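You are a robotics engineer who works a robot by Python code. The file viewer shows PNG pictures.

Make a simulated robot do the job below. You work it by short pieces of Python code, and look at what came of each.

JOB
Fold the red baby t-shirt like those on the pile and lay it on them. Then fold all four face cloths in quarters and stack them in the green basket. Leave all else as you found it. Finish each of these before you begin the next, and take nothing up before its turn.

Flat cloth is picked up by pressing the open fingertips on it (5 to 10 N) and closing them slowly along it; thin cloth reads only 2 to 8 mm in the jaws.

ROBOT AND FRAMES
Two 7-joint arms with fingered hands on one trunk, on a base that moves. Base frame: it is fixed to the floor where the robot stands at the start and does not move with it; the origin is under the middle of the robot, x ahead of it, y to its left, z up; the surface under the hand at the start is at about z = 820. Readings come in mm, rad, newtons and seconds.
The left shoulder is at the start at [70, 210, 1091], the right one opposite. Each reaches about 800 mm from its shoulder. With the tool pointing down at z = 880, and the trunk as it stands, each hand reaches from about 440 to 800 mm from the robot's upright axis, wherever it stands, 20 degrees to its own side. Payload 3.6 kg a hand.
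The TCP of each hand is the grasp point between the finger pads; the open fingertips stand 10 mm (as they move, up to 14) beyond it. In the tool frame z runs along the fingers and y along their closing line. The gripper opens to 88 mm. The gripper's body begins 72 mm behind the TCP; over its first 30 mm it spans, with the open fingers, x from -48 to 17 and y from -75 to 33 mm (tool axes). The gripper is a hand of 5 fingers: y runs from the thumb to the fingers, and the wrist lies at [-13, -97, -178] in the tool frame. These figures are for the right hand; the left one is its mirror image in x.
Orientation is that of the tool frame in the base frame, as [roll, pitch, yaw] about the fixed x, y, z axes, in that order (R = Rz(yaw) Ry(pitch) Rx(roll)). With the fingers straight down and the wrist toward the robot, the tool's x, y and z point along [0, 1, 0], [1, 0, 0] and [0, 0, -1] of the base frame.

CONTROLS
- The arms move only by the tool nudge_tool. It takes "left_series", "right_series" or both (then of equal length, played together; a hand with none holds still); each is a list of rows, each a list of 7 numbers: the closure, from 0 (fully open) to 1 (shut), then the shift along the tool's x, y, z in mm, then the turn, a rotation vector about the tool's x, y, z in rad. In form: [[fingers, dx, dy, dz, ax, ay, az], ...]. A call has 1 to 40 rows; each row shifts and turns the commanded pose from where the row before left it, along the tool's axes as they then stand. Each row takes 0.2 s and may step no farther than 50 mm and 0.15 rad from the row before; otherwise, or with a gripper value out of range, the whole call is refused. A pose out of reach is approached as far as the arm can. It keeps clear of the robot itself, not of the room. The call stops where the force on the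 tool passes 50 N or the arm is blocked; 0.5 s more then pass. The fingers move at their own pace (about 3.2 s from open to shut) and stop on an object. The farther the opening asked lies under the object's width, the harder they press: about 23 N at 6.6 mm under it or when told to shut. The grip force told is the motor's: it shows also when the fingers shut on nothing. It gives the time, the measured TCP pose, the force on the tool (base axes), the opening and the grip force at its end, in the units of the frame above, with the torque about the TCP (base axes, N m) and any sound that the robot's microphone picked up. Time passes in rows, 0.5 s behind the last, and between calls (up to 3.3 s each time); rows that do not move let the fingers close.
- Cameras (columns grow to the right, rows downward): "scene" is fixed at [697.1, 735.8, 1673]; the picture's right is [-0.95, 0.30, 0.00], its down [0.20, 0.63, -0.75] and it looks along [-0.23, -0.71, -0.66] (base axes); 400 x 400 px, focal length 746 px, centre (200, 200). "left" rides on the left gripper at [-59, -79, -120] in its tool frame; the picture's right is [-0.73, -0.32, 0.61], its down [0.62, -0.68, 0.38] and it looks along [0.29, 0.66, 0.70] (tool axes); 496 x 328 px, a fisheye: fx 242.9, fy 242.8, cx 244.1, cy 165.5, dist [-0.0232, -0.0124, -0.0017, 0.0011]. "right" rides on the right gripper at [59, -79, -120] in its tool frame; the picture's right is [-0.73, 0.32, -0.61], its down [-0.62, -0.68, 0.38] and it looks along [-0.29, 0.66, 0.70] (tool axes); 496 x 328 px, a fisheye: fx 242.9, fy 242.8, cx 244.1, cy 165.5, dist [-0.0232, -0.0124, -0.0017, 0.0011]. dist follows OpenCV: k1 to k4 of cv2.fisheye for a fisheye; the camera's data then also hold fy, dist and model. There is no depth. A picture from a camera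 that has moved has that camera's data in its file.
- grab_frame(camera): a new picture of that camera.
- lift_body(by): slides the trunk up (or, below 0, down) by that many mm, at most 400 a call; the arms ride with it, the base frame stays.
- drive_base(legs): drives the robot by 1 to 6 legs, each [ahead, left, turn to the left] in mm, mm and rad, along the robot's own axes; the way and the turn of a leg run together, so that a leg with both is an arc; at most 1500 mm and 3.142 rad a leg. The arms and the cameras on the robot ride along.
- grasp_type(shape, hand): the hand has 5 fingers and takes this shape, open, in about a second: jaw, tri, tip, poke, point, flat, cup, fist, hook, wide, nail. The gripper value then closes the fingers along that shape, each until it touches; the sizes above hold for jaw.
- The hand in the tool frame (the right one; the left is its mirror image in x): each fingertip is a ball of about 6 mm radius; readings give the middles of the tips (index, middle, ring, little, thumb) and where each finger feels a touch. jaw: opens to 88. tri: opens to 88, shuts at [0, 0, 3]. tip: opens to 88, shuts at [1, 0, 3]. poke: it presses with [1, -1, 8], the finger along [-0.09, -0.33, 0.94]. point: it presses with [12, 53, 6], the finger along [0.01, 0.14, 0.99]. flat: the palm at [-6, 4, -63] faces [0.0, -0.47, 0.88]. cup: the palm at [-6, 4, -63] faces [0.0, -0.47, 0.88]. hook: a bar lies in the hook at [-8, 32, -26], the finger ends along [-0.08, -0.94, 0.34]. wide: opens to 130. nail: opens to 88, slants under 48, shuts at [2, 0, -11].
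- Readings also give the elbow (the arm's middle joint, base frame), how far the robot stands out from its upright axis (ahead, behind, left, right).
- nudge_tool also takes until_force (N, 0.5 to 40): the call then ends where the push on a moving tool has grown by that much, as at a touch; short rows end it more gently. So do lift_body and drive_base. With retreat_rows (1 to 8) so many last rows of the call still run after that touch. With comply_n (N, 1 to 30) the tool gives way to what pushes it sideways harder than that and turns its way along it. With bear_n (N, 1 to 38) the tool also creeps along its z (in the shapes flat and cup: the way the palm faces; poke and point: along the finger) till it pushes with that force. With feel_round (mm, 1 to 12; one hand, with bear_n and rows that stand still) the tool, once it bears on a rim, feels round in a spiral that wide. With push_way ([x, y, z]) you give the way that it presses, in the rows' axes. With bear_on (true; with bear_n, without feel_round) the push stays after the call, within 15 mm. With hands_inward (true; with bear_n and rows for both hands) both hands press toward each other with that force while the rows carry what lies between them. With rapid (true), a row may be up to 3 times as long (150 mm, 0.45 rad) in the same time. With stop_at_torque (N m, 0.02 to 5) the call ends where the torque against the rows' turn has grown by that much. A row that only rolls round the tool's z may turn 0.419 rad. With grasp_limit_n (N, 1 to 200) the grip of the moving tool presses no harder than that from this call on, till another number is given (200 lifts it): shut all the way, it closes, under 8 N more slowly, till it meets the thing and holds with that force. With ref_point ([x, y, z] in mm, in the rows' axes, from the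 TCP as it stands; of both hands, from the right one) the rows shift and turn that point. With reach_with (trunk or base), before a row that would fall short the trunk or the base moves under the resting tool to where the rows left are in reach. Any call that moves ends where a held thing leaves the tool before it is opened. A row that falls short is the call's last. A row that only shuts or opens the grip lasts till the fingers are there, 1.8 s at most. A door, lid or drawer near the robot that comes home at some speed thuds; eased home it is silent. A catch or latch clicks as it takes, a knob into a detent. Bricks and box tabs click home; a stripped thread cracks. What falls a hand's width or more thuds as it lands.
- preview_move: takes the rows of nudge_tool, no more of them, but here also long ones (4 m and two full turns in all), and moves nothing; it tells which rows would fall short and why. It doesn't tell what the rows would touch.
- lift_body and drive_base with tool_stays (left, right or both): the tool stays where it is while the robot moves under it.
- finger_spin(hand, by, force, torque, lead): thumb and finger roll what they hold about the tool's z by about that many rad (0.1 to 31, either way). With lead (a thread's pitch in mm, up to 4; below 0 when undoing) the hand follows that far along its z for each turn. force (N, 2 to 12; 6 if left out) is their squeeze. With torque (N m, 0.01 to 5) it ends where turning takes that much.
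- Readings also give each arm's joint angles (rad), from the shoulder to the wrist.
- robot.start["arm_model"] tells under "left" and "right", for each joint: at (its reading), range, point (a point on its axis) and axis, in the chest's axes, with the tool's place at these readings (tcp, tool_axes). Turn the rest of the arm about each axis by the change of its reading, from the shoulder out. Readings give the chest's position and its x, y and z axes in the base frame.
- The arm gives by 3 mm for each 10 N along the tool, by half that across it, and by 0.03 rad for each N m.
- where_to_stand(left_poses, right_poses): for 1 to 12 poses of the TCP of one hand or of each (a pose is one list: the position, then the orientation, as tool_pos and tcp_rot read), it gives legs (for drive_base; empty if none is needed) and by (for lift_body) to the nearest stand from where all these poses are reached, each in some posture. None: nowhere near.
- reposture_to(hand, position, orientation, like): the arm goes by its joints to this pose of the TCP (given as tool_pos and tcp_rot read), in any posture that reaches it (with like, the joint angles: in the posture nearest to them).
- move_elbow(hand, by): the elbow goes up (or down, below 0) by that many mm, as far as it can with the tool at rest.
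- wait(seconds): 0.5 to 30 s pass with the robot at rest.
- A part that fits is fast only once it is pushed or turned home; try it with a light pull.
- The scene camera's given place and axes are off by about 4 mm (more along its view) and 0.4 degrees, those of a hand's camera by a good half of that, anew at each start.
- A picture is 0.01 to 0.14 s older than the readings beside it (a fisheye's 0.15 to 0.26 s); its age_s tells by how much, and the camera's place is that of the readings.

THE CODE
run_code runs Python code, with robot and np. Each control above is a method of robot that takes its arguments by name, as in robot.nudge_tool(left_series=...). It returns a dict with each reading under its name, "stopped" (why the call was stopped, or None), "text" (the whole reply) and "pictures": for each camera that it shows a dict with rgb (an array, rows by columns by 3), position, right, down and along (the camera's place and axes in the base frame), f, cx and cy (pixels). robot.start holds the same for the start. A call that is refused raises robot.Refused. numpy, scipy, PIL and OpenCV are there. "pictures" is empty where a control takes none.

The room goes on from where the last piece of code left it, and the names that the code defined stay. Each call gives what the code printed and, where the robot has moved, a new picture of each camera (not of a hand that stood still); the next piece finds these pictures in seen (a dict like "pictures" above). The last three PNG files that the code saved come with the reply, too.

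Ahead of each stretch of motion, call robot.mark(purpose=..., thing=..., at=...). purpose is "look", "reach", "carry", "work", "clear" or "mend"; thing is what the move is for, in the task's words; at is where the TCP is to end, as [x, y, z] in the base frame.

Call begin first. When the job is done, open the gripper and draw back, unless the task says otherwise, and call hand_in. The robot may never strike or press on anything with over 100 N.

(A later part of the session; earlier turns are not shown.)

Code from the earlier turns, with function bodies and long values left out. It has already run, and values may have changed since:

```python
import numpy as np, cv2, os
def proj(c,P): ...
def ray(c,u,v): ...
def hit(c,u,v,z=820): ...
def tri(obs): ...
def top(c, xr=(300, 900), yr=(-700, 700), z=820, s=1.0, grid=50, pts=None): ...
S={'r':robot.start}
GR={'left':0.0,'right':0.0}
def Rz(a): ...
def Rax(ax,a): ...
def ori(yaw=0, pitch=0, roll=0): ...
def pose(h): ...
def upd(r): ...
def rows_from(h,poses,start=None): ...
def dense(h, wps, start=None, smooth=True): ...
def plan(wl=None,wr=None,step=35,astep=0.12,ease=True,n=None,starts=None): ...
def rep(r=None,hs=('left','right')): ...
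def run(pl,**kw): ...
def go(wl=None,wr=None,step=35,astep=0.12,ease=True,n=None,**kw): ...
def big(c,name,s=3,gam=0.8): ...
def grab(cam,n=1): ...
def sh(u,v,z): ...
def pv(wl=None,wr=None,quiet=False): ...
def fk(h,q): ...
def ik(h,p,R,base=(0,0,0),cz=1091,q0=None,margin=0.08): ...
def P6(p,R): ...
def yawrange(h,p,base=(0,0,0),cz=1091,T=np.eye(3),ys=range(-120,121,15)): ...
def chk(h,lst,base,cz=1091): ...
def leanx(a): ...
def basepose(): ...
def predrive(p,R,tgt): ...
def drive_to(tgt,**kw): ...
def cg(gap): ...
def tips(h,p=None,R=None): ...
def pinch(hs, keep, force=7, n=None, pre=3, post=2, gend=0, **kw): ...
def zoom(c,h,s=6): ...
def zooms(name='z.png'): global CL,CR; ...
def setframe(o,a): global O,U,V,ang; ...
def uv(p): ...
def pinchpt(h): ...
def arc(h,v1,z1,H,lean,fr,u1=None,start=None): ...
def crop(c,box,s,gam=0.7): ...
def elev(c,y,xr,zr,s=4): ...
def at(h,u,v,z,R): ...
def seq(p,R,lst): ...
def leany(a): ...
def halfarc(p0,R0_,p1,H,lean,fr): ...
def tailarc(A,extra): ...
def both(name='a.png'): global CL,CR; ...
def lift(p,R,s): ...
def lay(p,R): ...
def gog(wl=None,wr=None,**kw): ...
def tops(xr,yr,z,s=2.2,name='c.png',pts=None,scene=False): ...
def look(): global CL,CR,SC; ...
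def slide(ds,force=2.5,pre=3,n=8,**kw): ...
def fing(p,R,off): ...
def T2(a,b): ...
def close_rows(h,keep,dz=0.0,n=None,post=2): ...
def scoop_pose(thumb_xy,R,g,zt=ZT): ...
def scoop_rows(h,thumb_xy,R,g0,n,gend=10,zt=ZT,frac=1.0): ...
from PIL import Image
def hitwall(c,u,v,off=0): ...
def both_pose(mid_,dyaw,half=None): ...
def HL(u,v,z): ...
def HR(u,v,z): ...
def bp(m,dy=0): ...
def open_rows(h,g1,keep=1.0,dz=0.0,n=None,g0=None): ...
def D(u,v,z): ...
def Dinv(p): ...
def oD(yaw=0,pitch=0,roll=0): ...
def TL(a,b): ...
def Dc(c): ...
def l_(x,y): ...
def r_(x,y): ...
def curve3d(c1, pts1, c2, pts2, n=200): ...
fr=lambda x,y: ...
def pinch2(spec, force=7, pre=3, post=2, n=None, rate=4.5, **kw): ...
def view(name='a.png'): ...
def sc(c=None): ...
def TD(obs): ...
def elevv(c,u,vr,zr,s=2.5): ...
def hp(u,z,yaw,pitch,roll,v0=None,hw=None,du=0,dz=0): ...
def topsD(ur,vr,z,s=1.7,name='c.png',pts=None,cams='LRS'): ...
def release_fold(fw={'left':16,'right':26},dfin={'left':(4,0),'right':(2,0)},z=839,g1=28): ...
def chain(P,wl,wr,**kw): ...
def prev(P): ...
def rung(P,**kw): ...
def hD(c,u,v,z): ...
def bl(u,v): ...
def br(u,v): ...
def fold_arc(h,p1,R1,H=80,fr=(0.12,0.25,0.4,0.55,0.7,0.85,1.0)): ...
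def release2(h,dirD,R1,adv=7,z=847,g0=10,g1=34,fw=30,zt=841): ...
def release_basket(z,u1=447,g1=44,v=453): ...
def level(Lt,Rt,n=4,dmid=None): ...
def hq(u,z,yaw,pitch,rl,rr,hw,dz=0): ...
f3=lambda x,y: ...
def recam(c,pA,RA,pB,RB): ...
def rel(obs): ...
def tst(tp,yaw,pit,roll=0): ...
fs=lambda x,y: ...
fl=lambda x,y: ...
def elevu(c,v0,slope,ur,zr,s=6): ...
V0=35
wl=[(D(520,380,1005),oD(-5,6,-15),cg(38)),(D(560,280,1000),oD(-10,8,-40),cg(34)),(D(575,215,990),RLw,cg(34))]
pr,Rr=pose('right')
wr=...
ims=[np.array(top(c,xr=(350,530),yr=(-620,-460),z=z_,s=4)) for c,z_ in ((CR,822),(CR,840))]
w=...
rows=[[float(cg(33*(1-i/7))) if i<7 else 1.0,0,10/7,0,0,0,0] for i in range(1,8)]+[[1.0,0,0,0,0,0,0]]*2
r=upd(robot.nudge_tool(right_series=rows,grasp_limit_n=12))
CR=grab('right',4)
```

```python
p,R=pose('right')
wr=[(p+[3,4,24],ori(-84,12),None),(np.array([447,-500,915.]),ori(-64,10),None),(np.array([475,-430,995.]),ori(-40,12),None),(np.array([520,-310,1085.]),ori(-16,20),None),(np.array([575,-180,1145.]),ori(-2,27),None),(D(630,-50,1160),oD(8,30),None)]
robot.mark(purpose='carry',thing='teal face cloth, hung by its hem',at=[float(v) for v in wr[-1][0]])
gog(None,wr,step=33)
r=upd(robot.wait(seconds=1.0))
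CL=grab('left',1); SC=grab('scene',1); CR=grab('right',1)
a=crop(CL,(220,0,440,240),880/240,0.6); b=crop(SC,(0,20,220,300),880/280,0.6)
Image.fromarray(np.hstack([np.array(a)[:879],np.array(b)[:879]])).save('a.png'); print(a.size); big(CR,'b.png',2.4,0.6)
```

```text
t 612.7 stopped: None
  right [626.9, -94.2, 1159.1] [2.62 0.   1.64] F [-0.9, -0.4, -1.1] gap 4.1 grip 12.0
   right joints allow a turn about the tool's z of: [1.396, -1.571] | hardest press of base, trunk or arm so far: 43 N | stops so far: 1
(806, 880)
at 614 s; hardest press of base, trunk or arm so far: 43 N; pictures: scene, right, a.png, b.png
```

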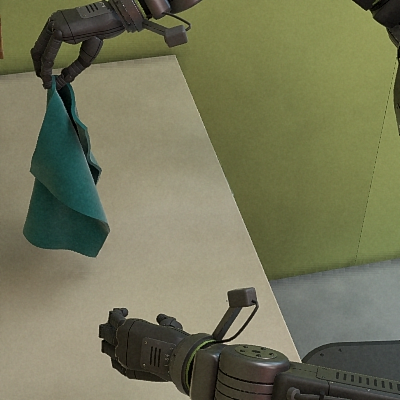

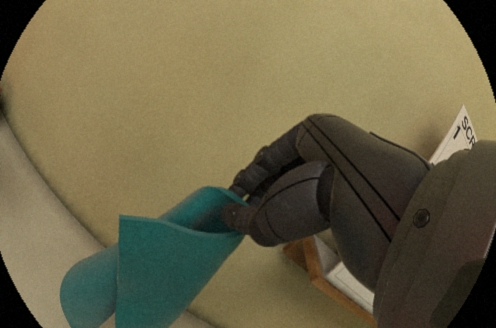

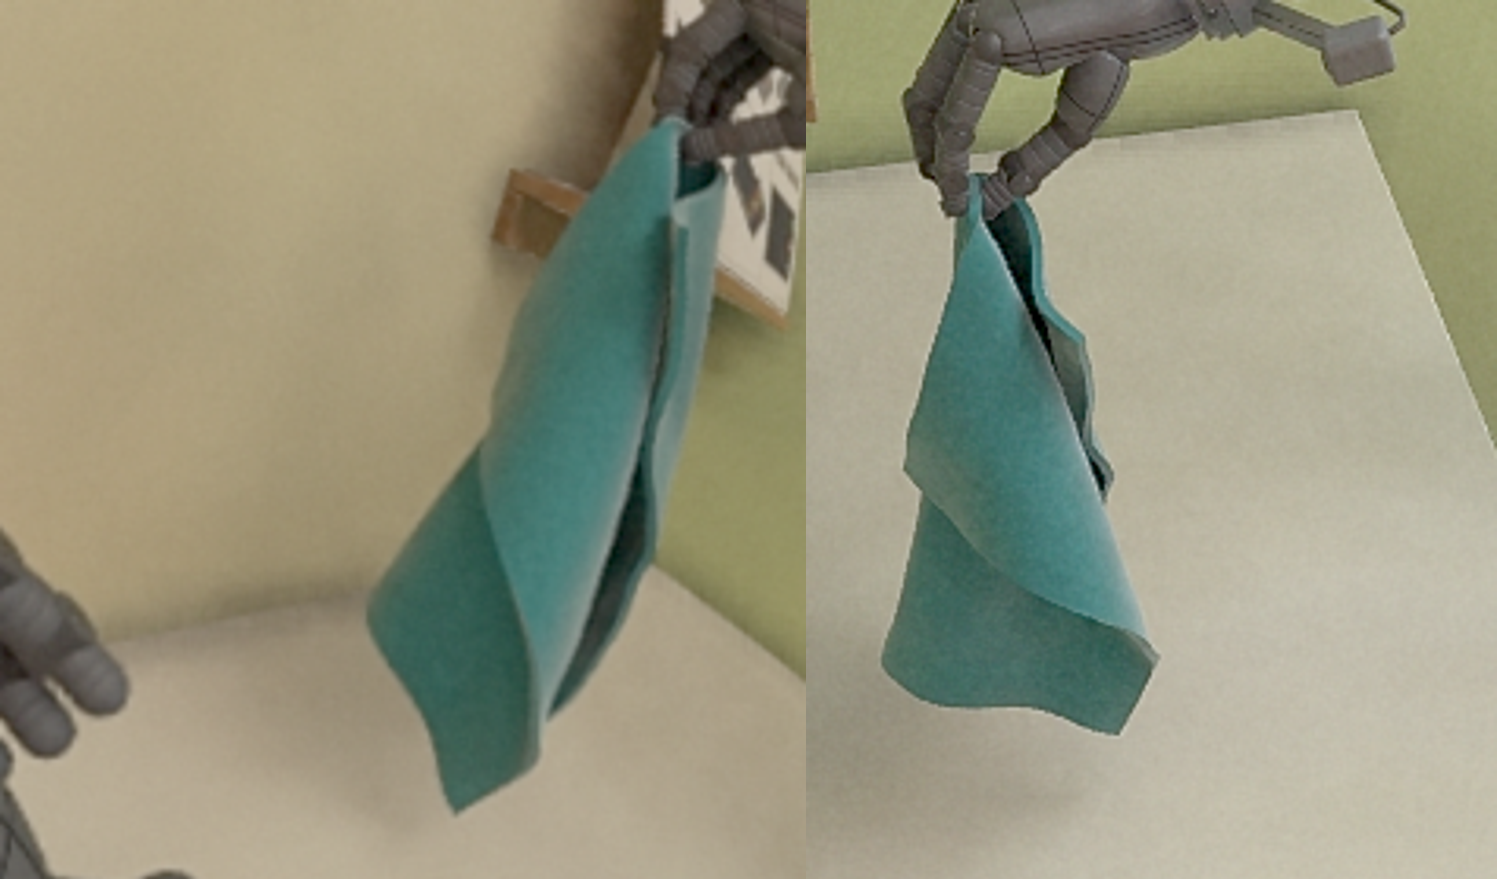

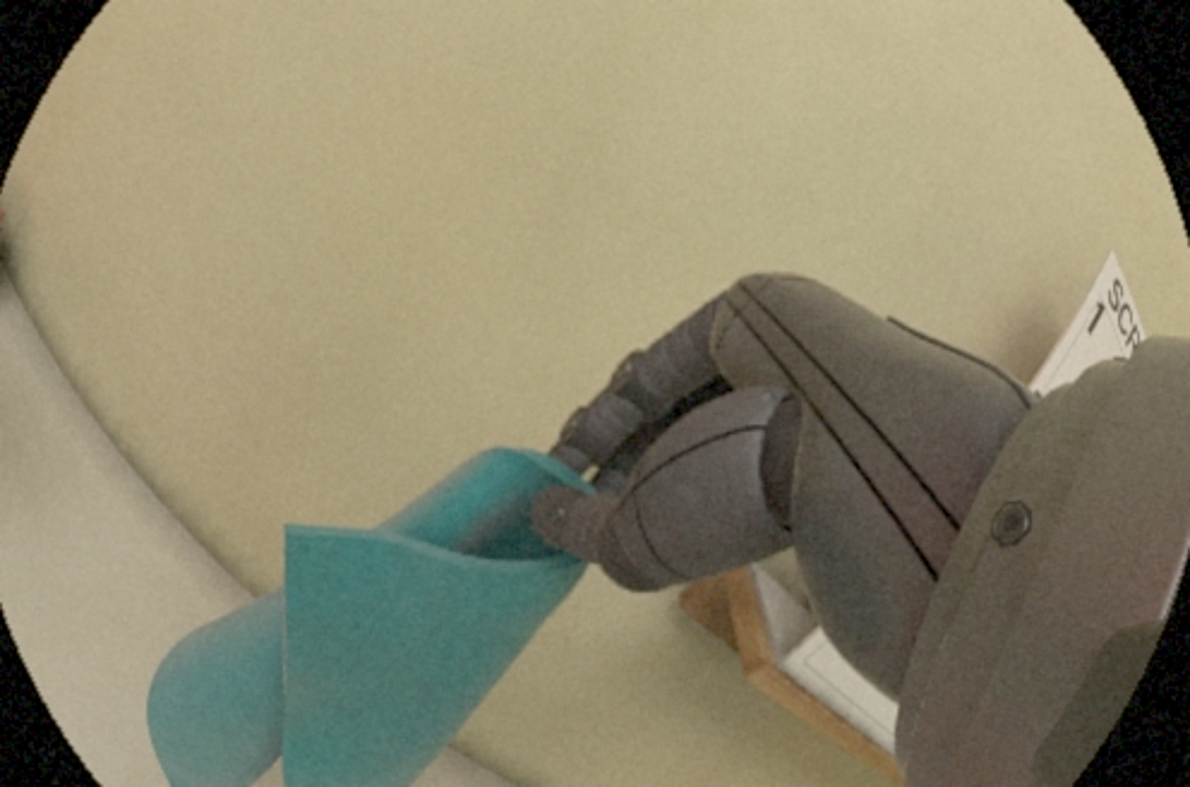

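```python
fl=lambda x,y:(220+x/(880/240),y/(880/240)); fs=lambda x,y:((x-806)/(880/280),20+y/(880/280))
pr,Rr=pose('right')
T1,e=tri([(CL,*fl(487,437)),(sc(),*fs(905,468))]); print('T1',T1.round(),e,(T1-pr).round(),np.linalg.norm(T1-pr))
T2_,e=tri([(CL,*fl(680,215)),(sc(),*fs(1082,335)),(CR,119,215)]); print('T2',T2_.round(),e,(T2_-pr).round())
print('side edge'); curve3d(CL,[fl(480,470),fl(490,520),fl(510,575),fl(530,640),fl(533,700)],sc(),[fs(905,468),fs(940,505),fs(985,555),fs(1030,592),fs(1090,618),fs(1135,632),fs(1157,657)])
print('low corner',tri([(CL,*fl(455,812)),(sc(),*fs(1118,735))]),tri([(CL,*fl(540,755)),(sc(),*fs(1157,657))]),tri([(CL,*fl(367,615)),(sc(),*fs(883,660))]))
CL2=grab('left',3); SC2=grab('scene',3)
a=crop(CL2,(320,60,420,180),7,0.5); b=crop(SC2,(10,120,100,228),840/108,0.5)
Image.fromarray(np.hstack([np.array(a)[:839],np.array(b)[:839]])).save('a.png')
```

```text
T1 [ 676. -120.  998.] [6.2, 6.2] [  49.  -26. -161.] 170.3220604853033
T2 [ 600.  -37. 1120.] [3.6, 3.2, 1.8] [-27.  57. -39.]
side edge
[351. 128.] [[637.0, -25.0, 1007.0], [628.0, -3.0, 1014.0], [596.0, 69.0, 1036.0]]
[354. 142.] [[633.0, -42.0, 987.0], [594.0, 54.0, 1022.0]]
[359. 157.] [[639.0, -112.0, 944.0], [611.0, -27.0, 978.0], [591.0, 33.0, 1003.0]]
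[365. 175.] [[644.0, -211.0, 877.0], [597.0, -42.0, 955.0], [589.0, -12.0, 969.0]]
[365. 191.] [[631.0, -241.0, 831.0], [602.0, -118.0, 896.0], [581.0, -30.0, 942.0]]
low corner (array([597.61186014, -83.26252703, 842.67332985]), [1.7, 1.7]) (array([575.51210997, -71.97692394, 901.54976792]), [0.4, 0.4]) (array([ 702.49124294, -123.50044725,  880.51426532]), [6.9, 6.9])
at 618 s; hardest press of base, trunk or arm so far: 43 N; pictures: a.png
```

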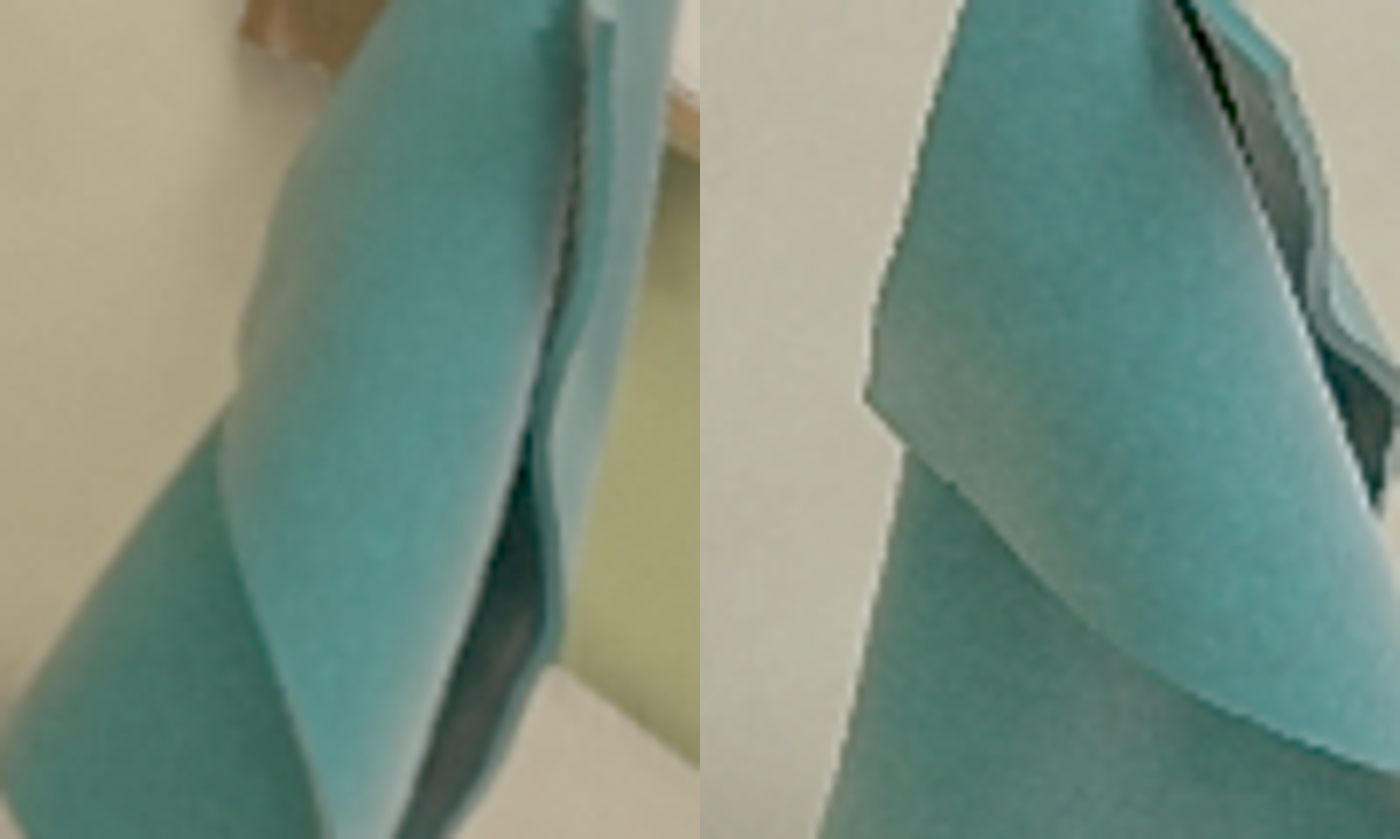

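```python
CR=grab('right',2); SC=grab('scene',2); CL=grab('left',2)
crop(CR,(90,170,270,328),5,0.55).save('b.png')
a=crop(CL,(370,10,450,110),8.4,0.5); b=crop(SC,(40,60,130,170),840/110,0.5)
Image.fromarray(np.hstack([np.array(a)[:839],np.array(b)[:839]])).save('a.png')
print('hem'); curve3d(CR,[(119,215),(140,218),(160,221),(185,230),(215,234)],sc(),[(87.8,126.6),(81,120),(76,114),(73.5,104),(73.5,95),(68,83)])
print('side'); curve3d(CR,[(119,240),(118,270),(117,300),(117,325)],sc(),[(87.8,126.6),(89,135),(91,144),(91.5,162),(98,171)])
print('side L'); curve3d(CR,[(119,215),(119,240),(118,270),(117,300),(117,325)],CL,[(405.5,55),(405,70),(404,85),(400,103),(397,120),(398,150)])
```

```text
hem
[119 215] [[598.0, -38.0, 1121.0]]
[140 218] [[604.0, -49.0, 1125.0]]
[160 221] [[607.0, -60.0, 1130.0]]
[185 230] [[605.0, -74.0, 1138.0]]
[215 234] [[607.0, -88.0, 1148.0]]
side
[119 240] [[595.0, -47.0, 1106.0]]
[118 270] [[593.0, -59.0, 1082.0]]
[117 300] [[592.0, -74.0, 1045.0]]
[117 325] [[586.0, -89.0, 1009.0]]
side L
[119 215] [[603.0, -38.0, 1116.0]]
[119 240] [[601.0, -47.0, 1100.0]]
[118 270] [[599.0, -60.0, 1073.0]]
[117 300] [[596.0, -75.0, 1037.0]]
[117 325] [[586.0, -89.0, 1010.0]]
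at 618 s; hardest press of base, trunk or arm so far: 43 N; pictures: b.png, a.png
```

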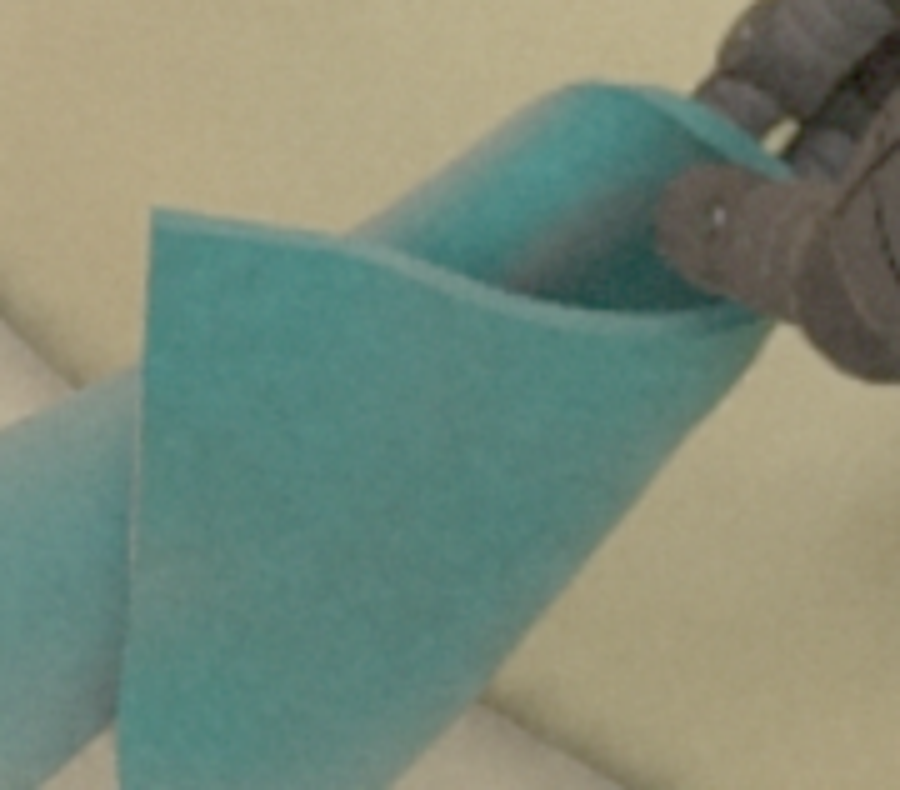

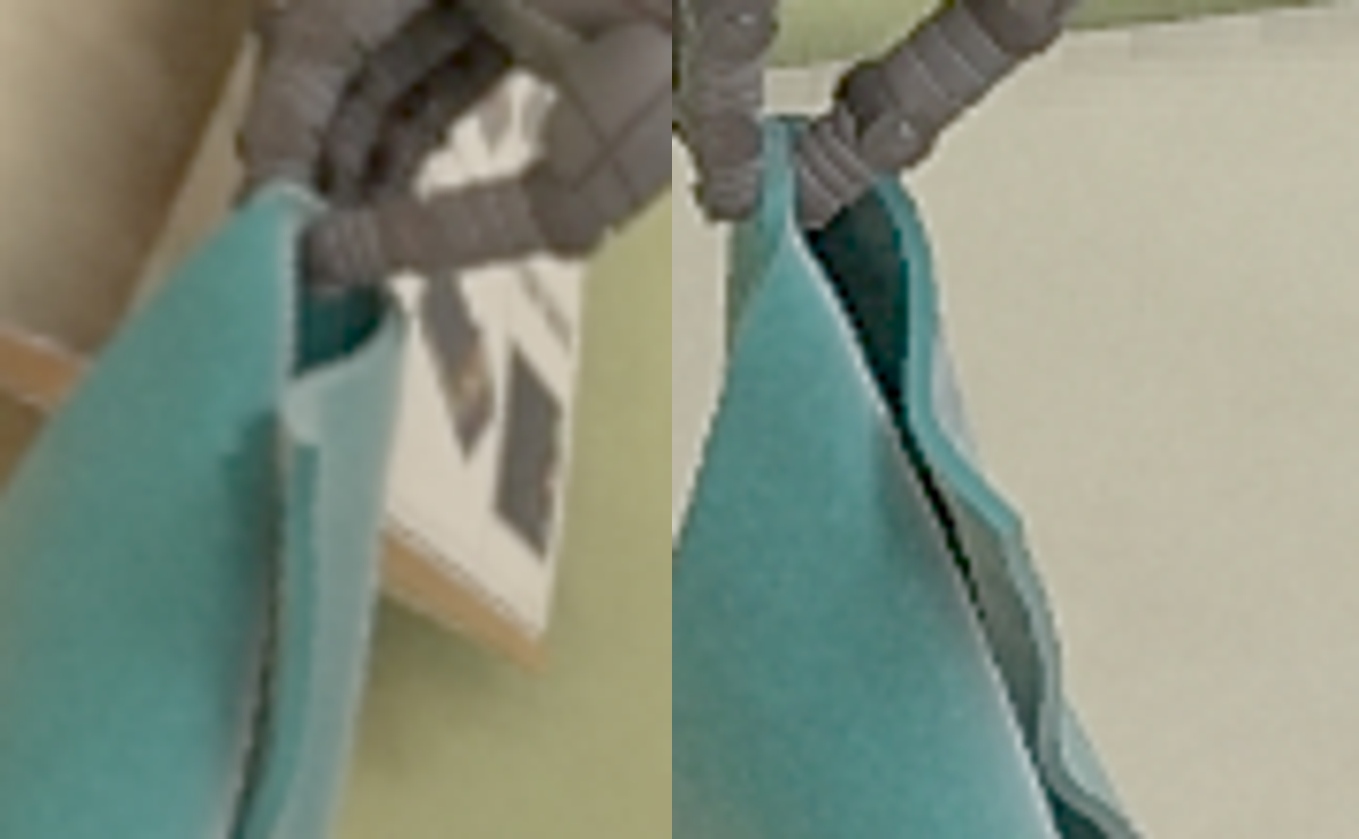

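```python
for yaw,pit,rl in [(8,0,-70),(2,0,-70),(-4,2,-70),(-10,4,-70)]:
    Rg=ori(yaw,pit,rl); tg=np.array([603,-57,1110.]); pre=tg-Rg[:,2]*55
    w=[(np.array([592,85,1070.]),ori((yaw-15)/2,4,-62),cg(30)),(pre,Rg,cg(28)),(tg,Rg,cg(28))]
    t=pv(w,None,quiet=True); print(yaw,pit,rl,t[:90])
    if t.startswith('every'): break
robot.mark(purpose='reach',thing='near corner of the teal face cloth',at=[float(v) for v in tg])
gog(w[:2],None,step=30)
print(S['r']['left_joint angles'],S['r']['left_elbow'])
CL=grab('left',1); SC=grab('scene',1); CR=grab('right',1)
a=crop(CL,(190,90,410,310),4,0.55); b=crop(CR,(30,108,250,328),4,0.55)
Image.fromarray(np.hstack([np.array(a)[:879],np.array(b)[:879]])).save('a.png')
```

```text
8 0 -70 every row is in reach
t 620.1 stopped: None
  left [596.3, -6.2, 1129.0] [3.14 1.22 1.71] F [1.3, 0.9, 0.8] gap 29.8 grip 0.1
   left joints allow a turn about the tool's z of: [2.618, -2.094] | hardest press of base, trunk or arm so far: 43 N | stops so far: 1
[1.569, 1.07, -1.265, 2.033, 0.958, -0.731, 2.105] [356.0, 405.0, 1098.0]
at 621 s; hardest press of base, trunk or arm so far: 43 N; pictures: scene, left, a.png
```

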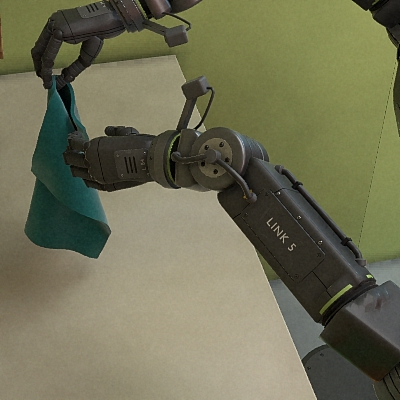

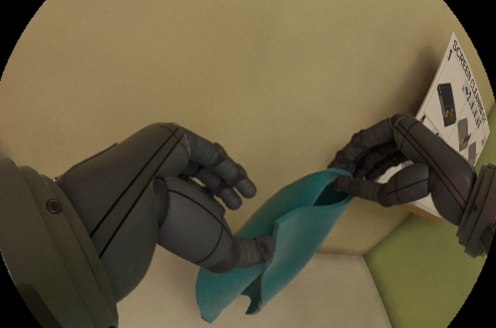

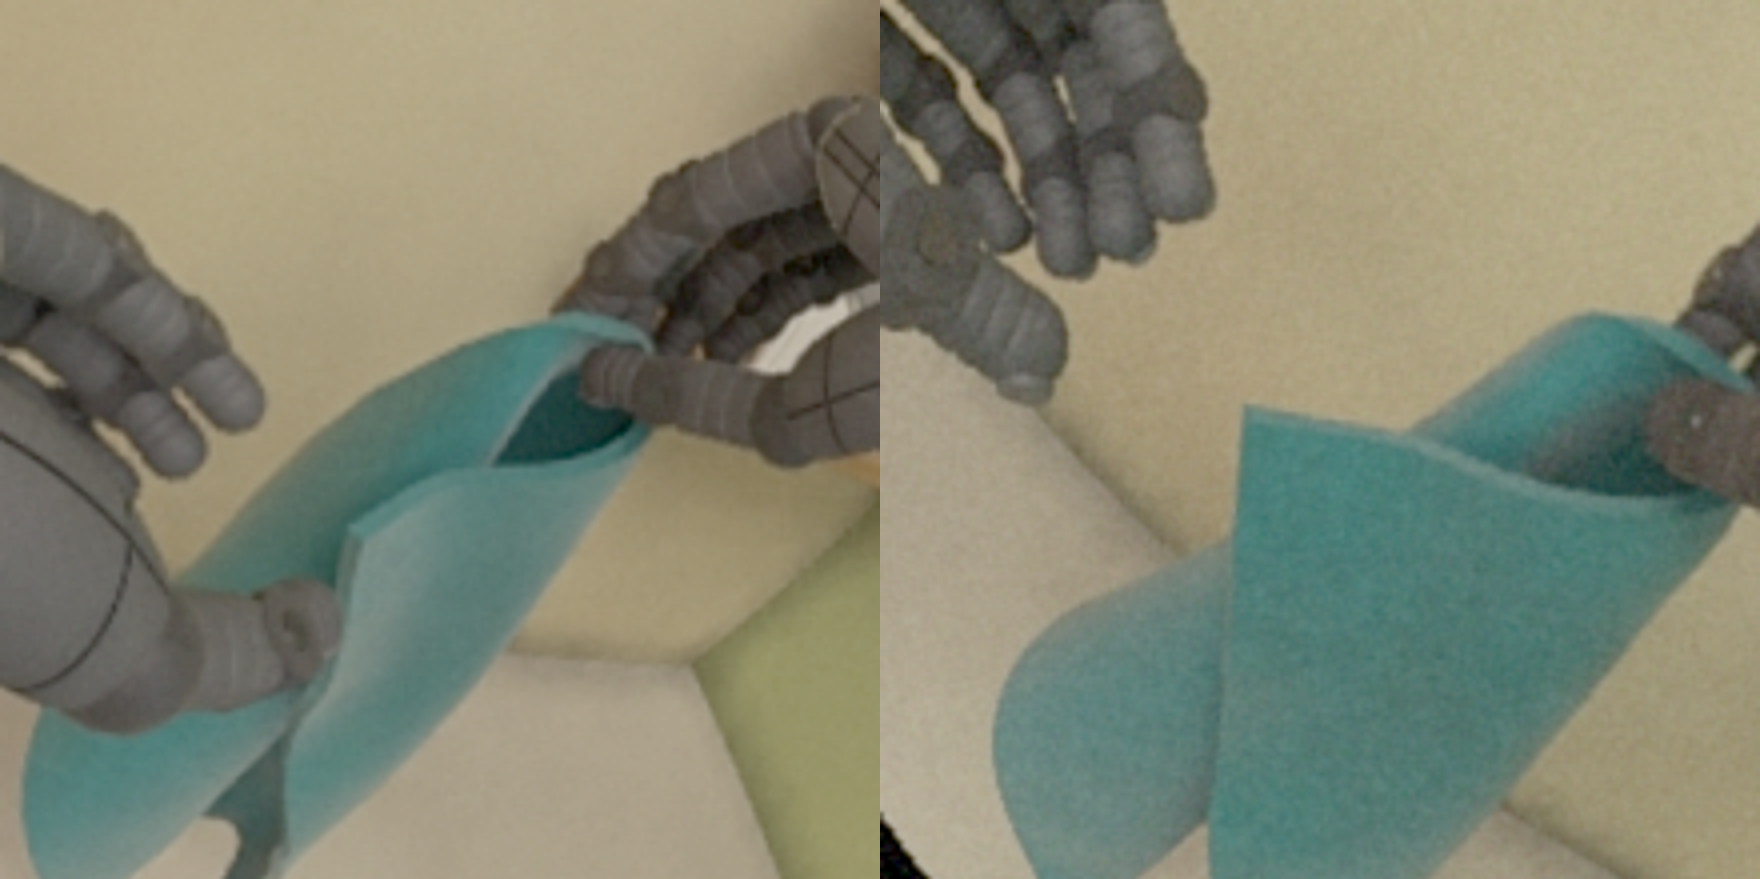

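```python
fl=lambda x,y:(190+x/4,90+y/4); fr_=lambda x,y:(30+(x-880)/4,108+y/4)
Tc,e=tri([(CL,*fl(357,531)),(CR,*fr_(1246,407))]); print(Tc.round(1),e)
print('hem'); curve3d(CL,[fl(400,500),fl(440,477),fl(500,470),fl(560,462)],CR,[fr_(1246,407),fr_(1330,420),fr_(1410,434),fr_(1500,470),fr_(1600,497),fr_(1700,502)])
print('ridge'); curve3d(CL,[fl(560,365),fl(530,405),fl(500,455)],CR,[fr_(1590,315),fr_(1500,370),fr_(1415,430),fr_(1230,545),fr_(1050,620)])
print('thumb check',tri([(CL,*fl(308,622)),(CR,*fr_(1030,355))]),tips('left')[4])
```

```text
[ 600.1  -37.3 1121.1] [1.6, 1.6]
hem
[290. 215.] [[602.0, -44.0, 1127.0]]
[300. 209.] [[606.0, -53.0, 1130.0]]
[315. 208.] [[602.0, -60.0, 1139.0]]
[330. 206.] [[602.0, -73.0, 1144.0]]
ridge
[330. 181.] [[613.0, -65.0, 1159.0]]
[322. 191.] [[609.0, -62.0, 1150.0]]
[315. 204.] [[604.0, -59.0, 1141.0]]
thumb check (array([ 573.18520928,  -12.54648728, 1127.97657527]), [0.7, 0.7]) [ 575.74287429  -11.53490347 1128.33412663]
at 621 s; hardest press of base, trunk or arm so far: 43 N; pictures: none, as the robot has not moved
```

```python
tg=np.array([602.5,-57,1113.5]); p,R=pose('left')
P=plan([(tg-Rg[:,2]*22-[1,0,0],Rg,cg(26)),(tg,Rg,cg(26))],None,step=14)
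P['left']+=[(tg+Rg[:,1]*3*i/5,Rg,(cg(26*(1-i/5)) if i<5 else 1.0)) for i in range(1,6)]+[(tg+Rg[:,1]*3,Rg,1.0)]*2
rung(P,grasp_limit_n=12)
CL=grab('left',1); SC=grab('scene',1); CR=grab('right',1)
a=crop(CL,(160,90,380,310),4,0.55); b=crop(CR,(50,108,270,328),4,0.55)
Image.fromarray(np.hstack([np.array(a)[:879],np.array(b)[:879]])).save('a.png'); print(S['r']['left_fingertips'])
```

```text
t 625.3 stopped: None
  left [605.3, -56.8, 1113.0] [-3.14  1.22  1.72] F [1.7, 0.4, 1.8] gap 6.0 grip 12.5
   left_mean force: [1.81, 0.35, 1.63] | right_mean force: [-0.46, -0.4, -0.96] | left joints allow a turn about the tool's z of: [2.618, -2.094] | hardest press of base, trunk or arm so far: 43 N | stops so far: 1
[[-4.7, 8.7, 3.5], [10.6, 8.0, 2.4], [22.4, 4.4, -0.2], [36.0, 5.7, -10.0], [0.1, -3.2, 1.2]]
at 626 s; hardest press of base, trunk or arm so far: 43 N; pictures: scene, left, a.png
```

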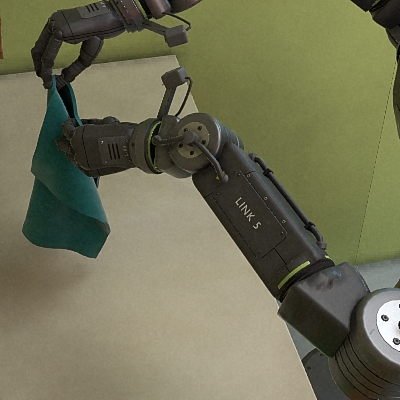

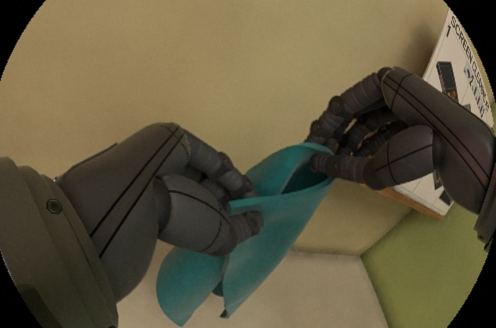

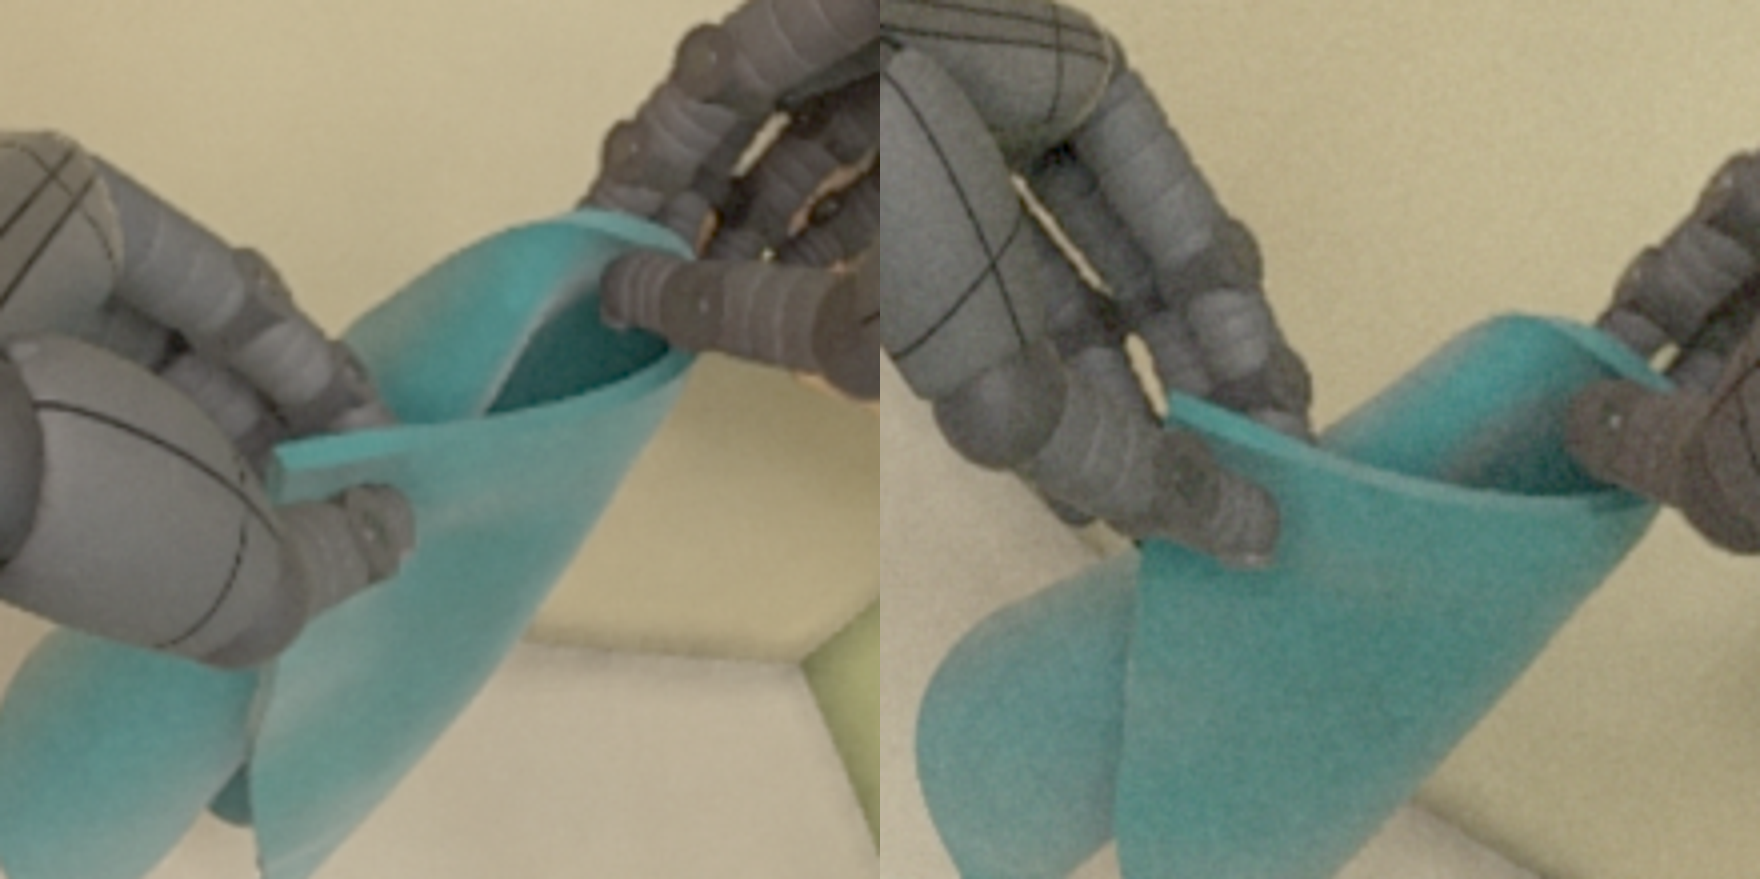

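```python
pl,Rl=pose('left'); pr,Rr=pose('right')
wl=[(pl+[0,0,25],Rl,1.0),(pl+[0,3,50],Rl,1.0),(pl+[3,25,75],ori(6,8,-55),1.0),(D(615,45,1205),ori(0,20,-30),1.0),(D(620,70,1208),ori(-8,28,-12),1.0)]
wr=[(pr+[0,0,25],Rr,cg(12)),(pr+[0,-3,55],Rr,cg(28)),(pr+[-8,-40,80],ori(6,27,10),cg(32)),(D(595,-150,1130),ori(10,18,38),cg(34)),(D(572,-175,995),ori(15,8,60),cg(34))]
P=plan(wl,wr,step=22,astep=0.11); print(len(P['left']),prev(P)[:200])
robot.mark(purpose='reach',thing='second corner of the teal face cloth',at=[float(v) for v in D(600,-10,990)])
rung(P)
r=upd(robot.wait(seconds=1.0))
CL=grab('left',1); SC=grab('scene',1); CR=grab('right',1)
a=crop(CR,(56,0,276,240),880/240,0.6); b=crop(SC,(0,60,220,340),880/280,0.6)
Image.fromarray(np.hstack([np.array(a)[:879],np.array(b)[:879]])).save('a.png'); print(a.size); big(CL,'b.png',2.4,0.6)
```

```text
19 every row is in reach
t 630.0 stopped: None
  left [623.6, 25.3, 1208.5] [2.65 0.18 1.33] F [-0.5, 0.1, 1.0] gap 5.4 grip 11.9
  right [558.0, -214.5, 994.7] [ 2.86 -1.03  2.08] F [3.2, -1.0, -1.2] gap 32.6 grip 0.1
   left joints allow a turn about the tool's z of: [1.745, -1.396] | right joints allow a turn about the tool's z of: [1.571, -0.698] | hardest press of base, trunk or arm so far: 43 N | stops so far: 1
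(806, 880)
at 632 s; hardest press of base, trunk or arm so far: 43 N; pictures: scene, right, left, a.png, b.png
```

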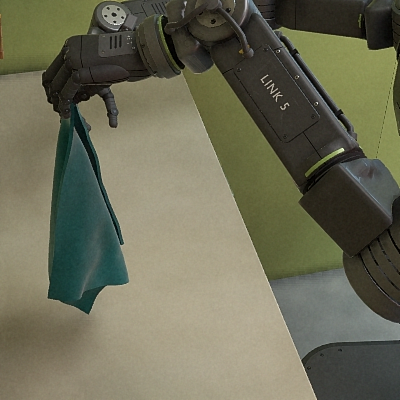

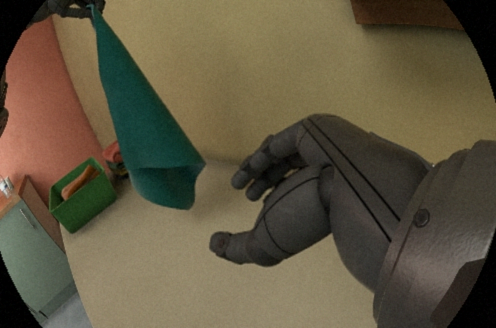

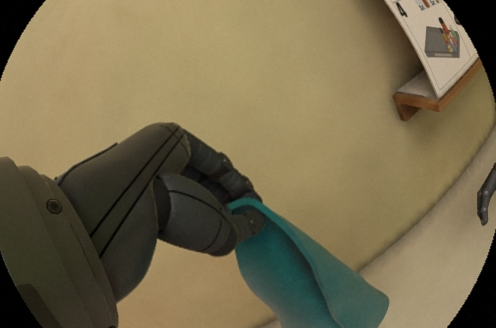

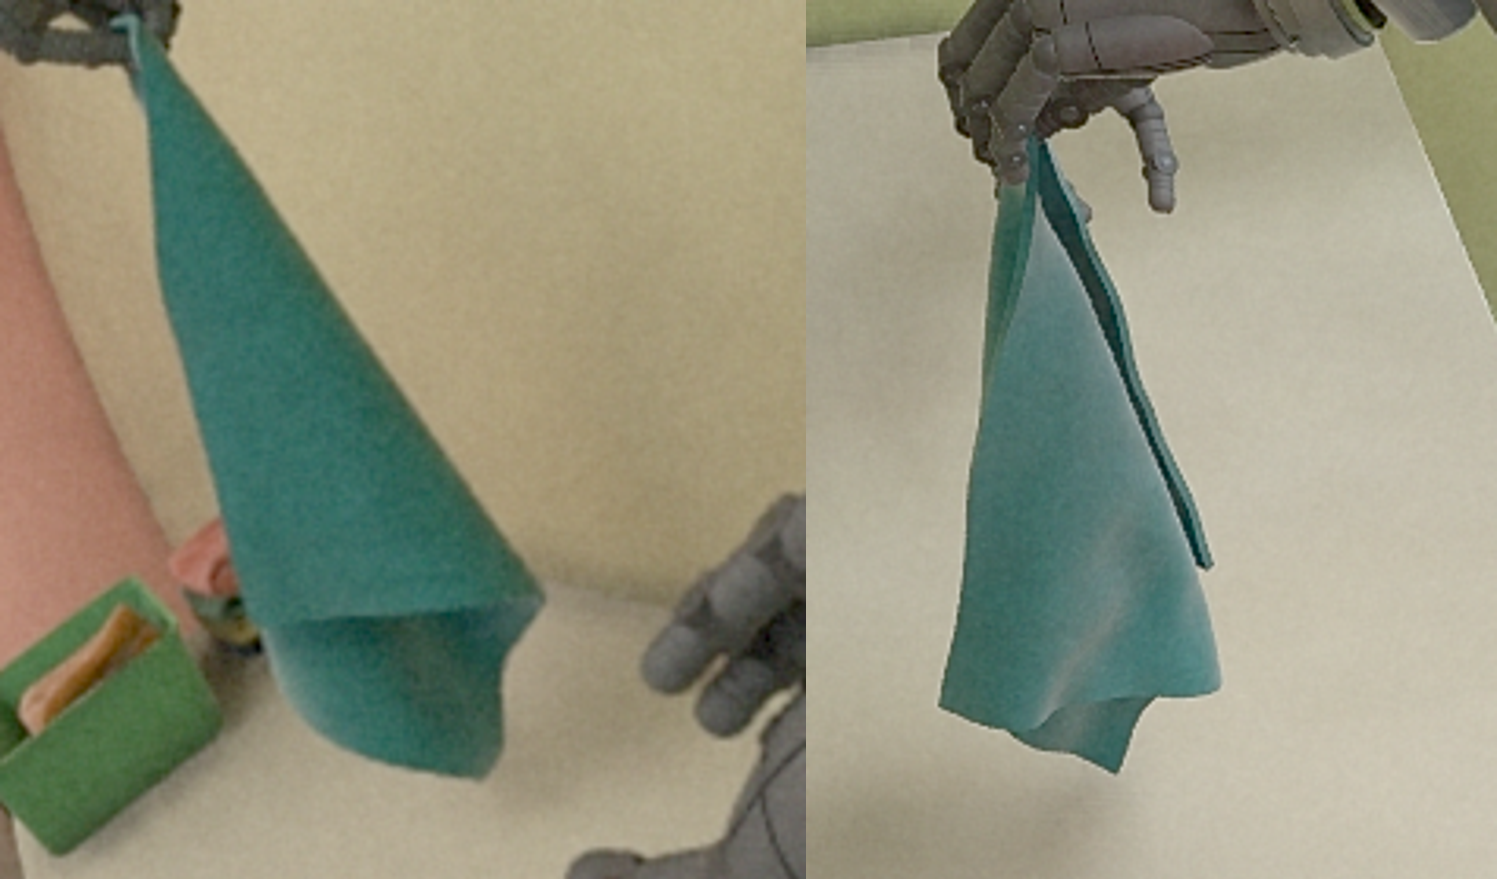

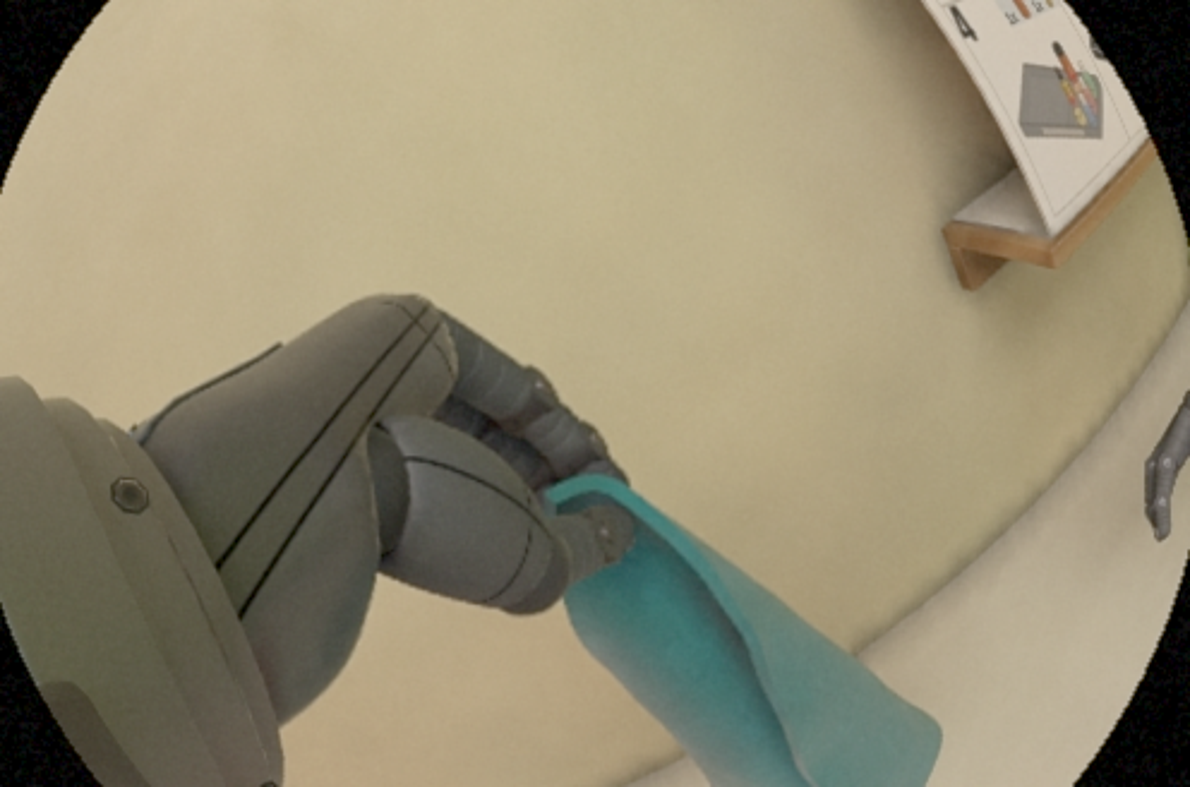

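```python
fr_=lambda x,y:(56+x/(880/240),y/(880/240)); fs=lambda x,y:((x-806)/(880/280),60+y/(880/280))
pl,Rl=pose('left')
T1,e=tri([(CR,*fr_(262,625)),(sc(),*fs(1208,567))]); print('T1',T1.round(),e,(T1-pl).round(),np.linalg.norm(T1-pl))
print('hem'); curve3d(CR,[fr_(250,590),fr_(228,530),fr_(190,410),fr_(160,280),fr_(150,130)],sc(),[fs(1208,567),fs(1190,505),fs(1140,380),fs(1120,295),fs(1075,210),fs(1040,140)])
print('T3',hit(sc(),*fs(940,706),965).round(),'low',tri([(CR,*fr_(483,778)),(sc(),*fs(1117,772))]))
CR2=grab('right',4); SC2=grab('scene',4)
a=crop(CR2,(105,110,225,220),7.5,0.5); b=crop(SC2,(70,180,160,290),7.5,0.5)
Image.fromarray(np.hstack([np.array(a)[:824],np.array(b)[:824]])).save('a.png')
```

```text
T1 [573.  28. 972.] [3.4, 3.4] [ -50.    3. -236.] 241.76821036227477
hem
[124. 161.] [[573.0, 4.0, 995.0]]
[118. 145.] [[578.0, 9.0, 1018.0]]
[108. 112.] [[587.0, 16.0, 1064.0]]
[100.  76.] [[593.0, 7.0, 1113.0]]
[97. 35.] [[610.0, 9.0, 1170.0]]
T3 [690.  67. 965.] low (array([623.66129852,  18.13584491, 846.74688885]), [5.1, 5.1])
at 636 s; hardest press of base, trunk or arm so far: 43 N; pictures: a.png
```

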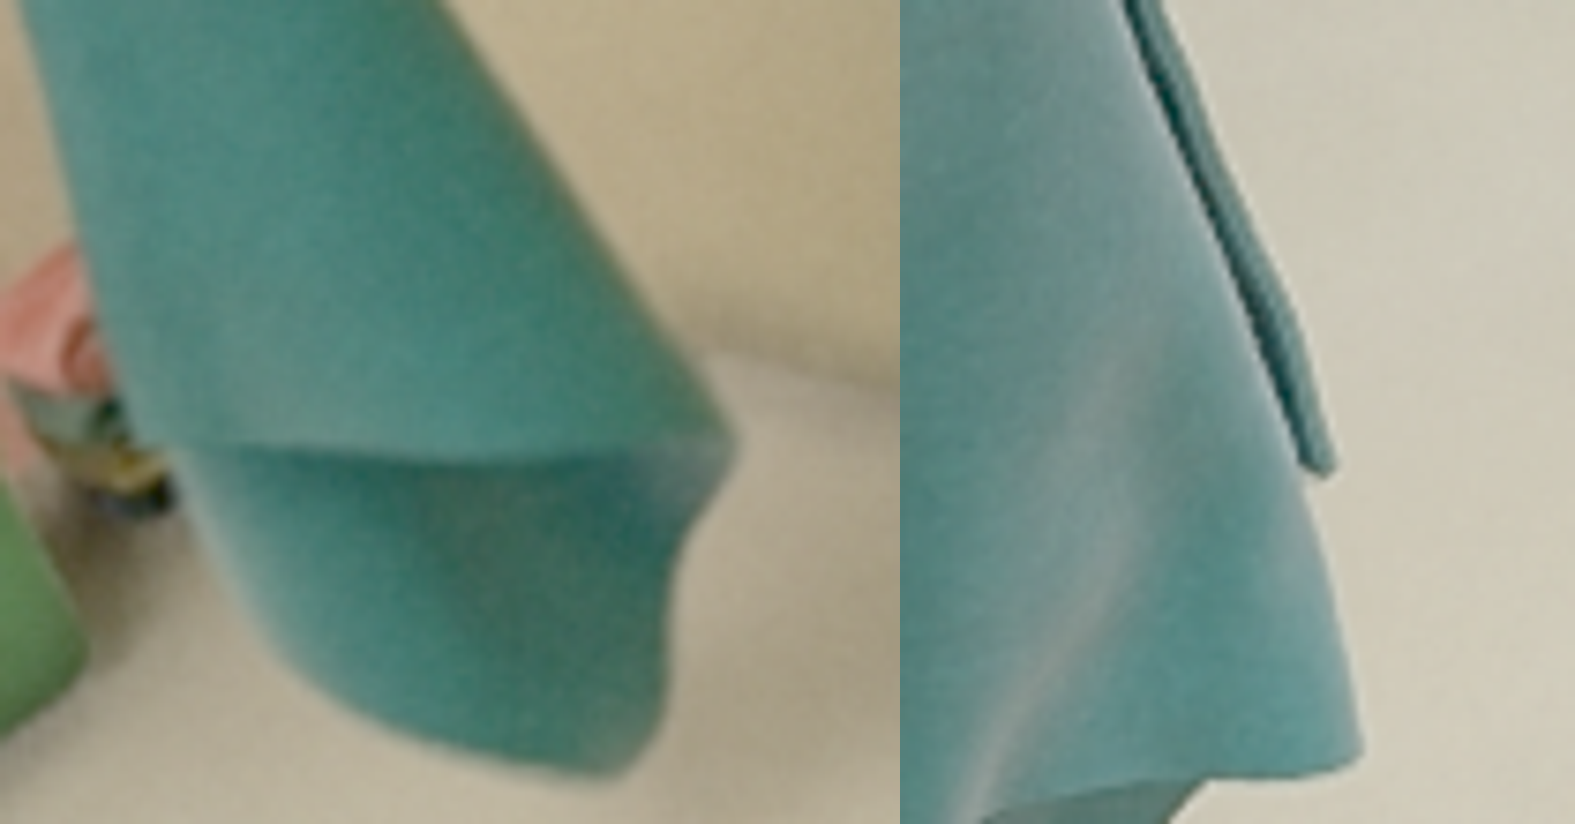

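```python
B=basepose()
for R1 in [ori(-100,20,15),ori(-100,15,25),ori(-105,25,20)]:
    w=[(D(610,66,1207),ori(-50,25,0),None),(D(590,60,1205),R1,None),
       (D(620,110,1160),ori(-105,12,25),None),(D(655,V0+113,1105),ori(-110,8,30),None),(D(672,V0+113,1085),ori(-110,8,30),None),(D(614,V0+113,1030),ori(-112,8,25),None),(D(520,V0+113,942),ori(-114,5,15),None),
       (D(590,V0+120,915),ori(-116,5,15),None),(D(650,V0+125,845),ori(-118,5,10),None)]
    print(pv(w,None,quiet=True)[:260])
```

```text
every row is in reach
every row is in reach
every row is in reach
at 636 s; hardest press of base, trunk or arm so far: 43 N; pictures: scene
```

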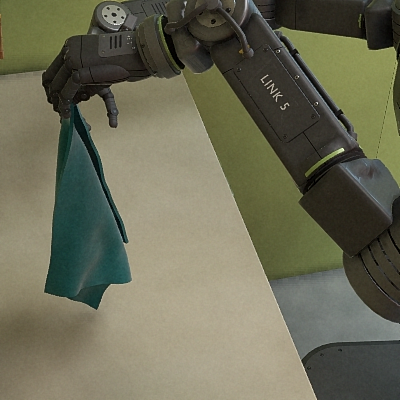

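```python
w=[(D(606,66,1207),ori(-55,26,-3),None),(D(590,60,1205),ori(-102,22,8),None)]
gog(w,None,step=20,astep=0.09)
r=upd(robot.wait(seconds=1.2))
CL=grab('left',1); SC=grab('scene',1); CR=grab('right',1)
a=crop(CR,(56,0,276,240),880/240,0.6); b=crop(SC,(0,60,220,340),880/280,0.6)
Image.fromarray(np.hstack([np.array(a)[:879],np.array(b)[:879]])).save('a.png'); big(CL,'b.png',2.4,0.6)
```

```text
t 641.2 stopped: None
  left [593.0, 19.4, 1204.9] [ 2.75 -0.13 -0.15] F [0.8, 0.2, 1.3] gap 5.3 grip 12.1
   left joints allow a turn about the tool's z of: [0.0, -2.618] | hardest press of base, trunk or arm so far: 43 N | stops so far: 1
at 643 s; hardest press of base, trunk or arm so far: 43 N; pictures: scene, left, a.png, b.png
```

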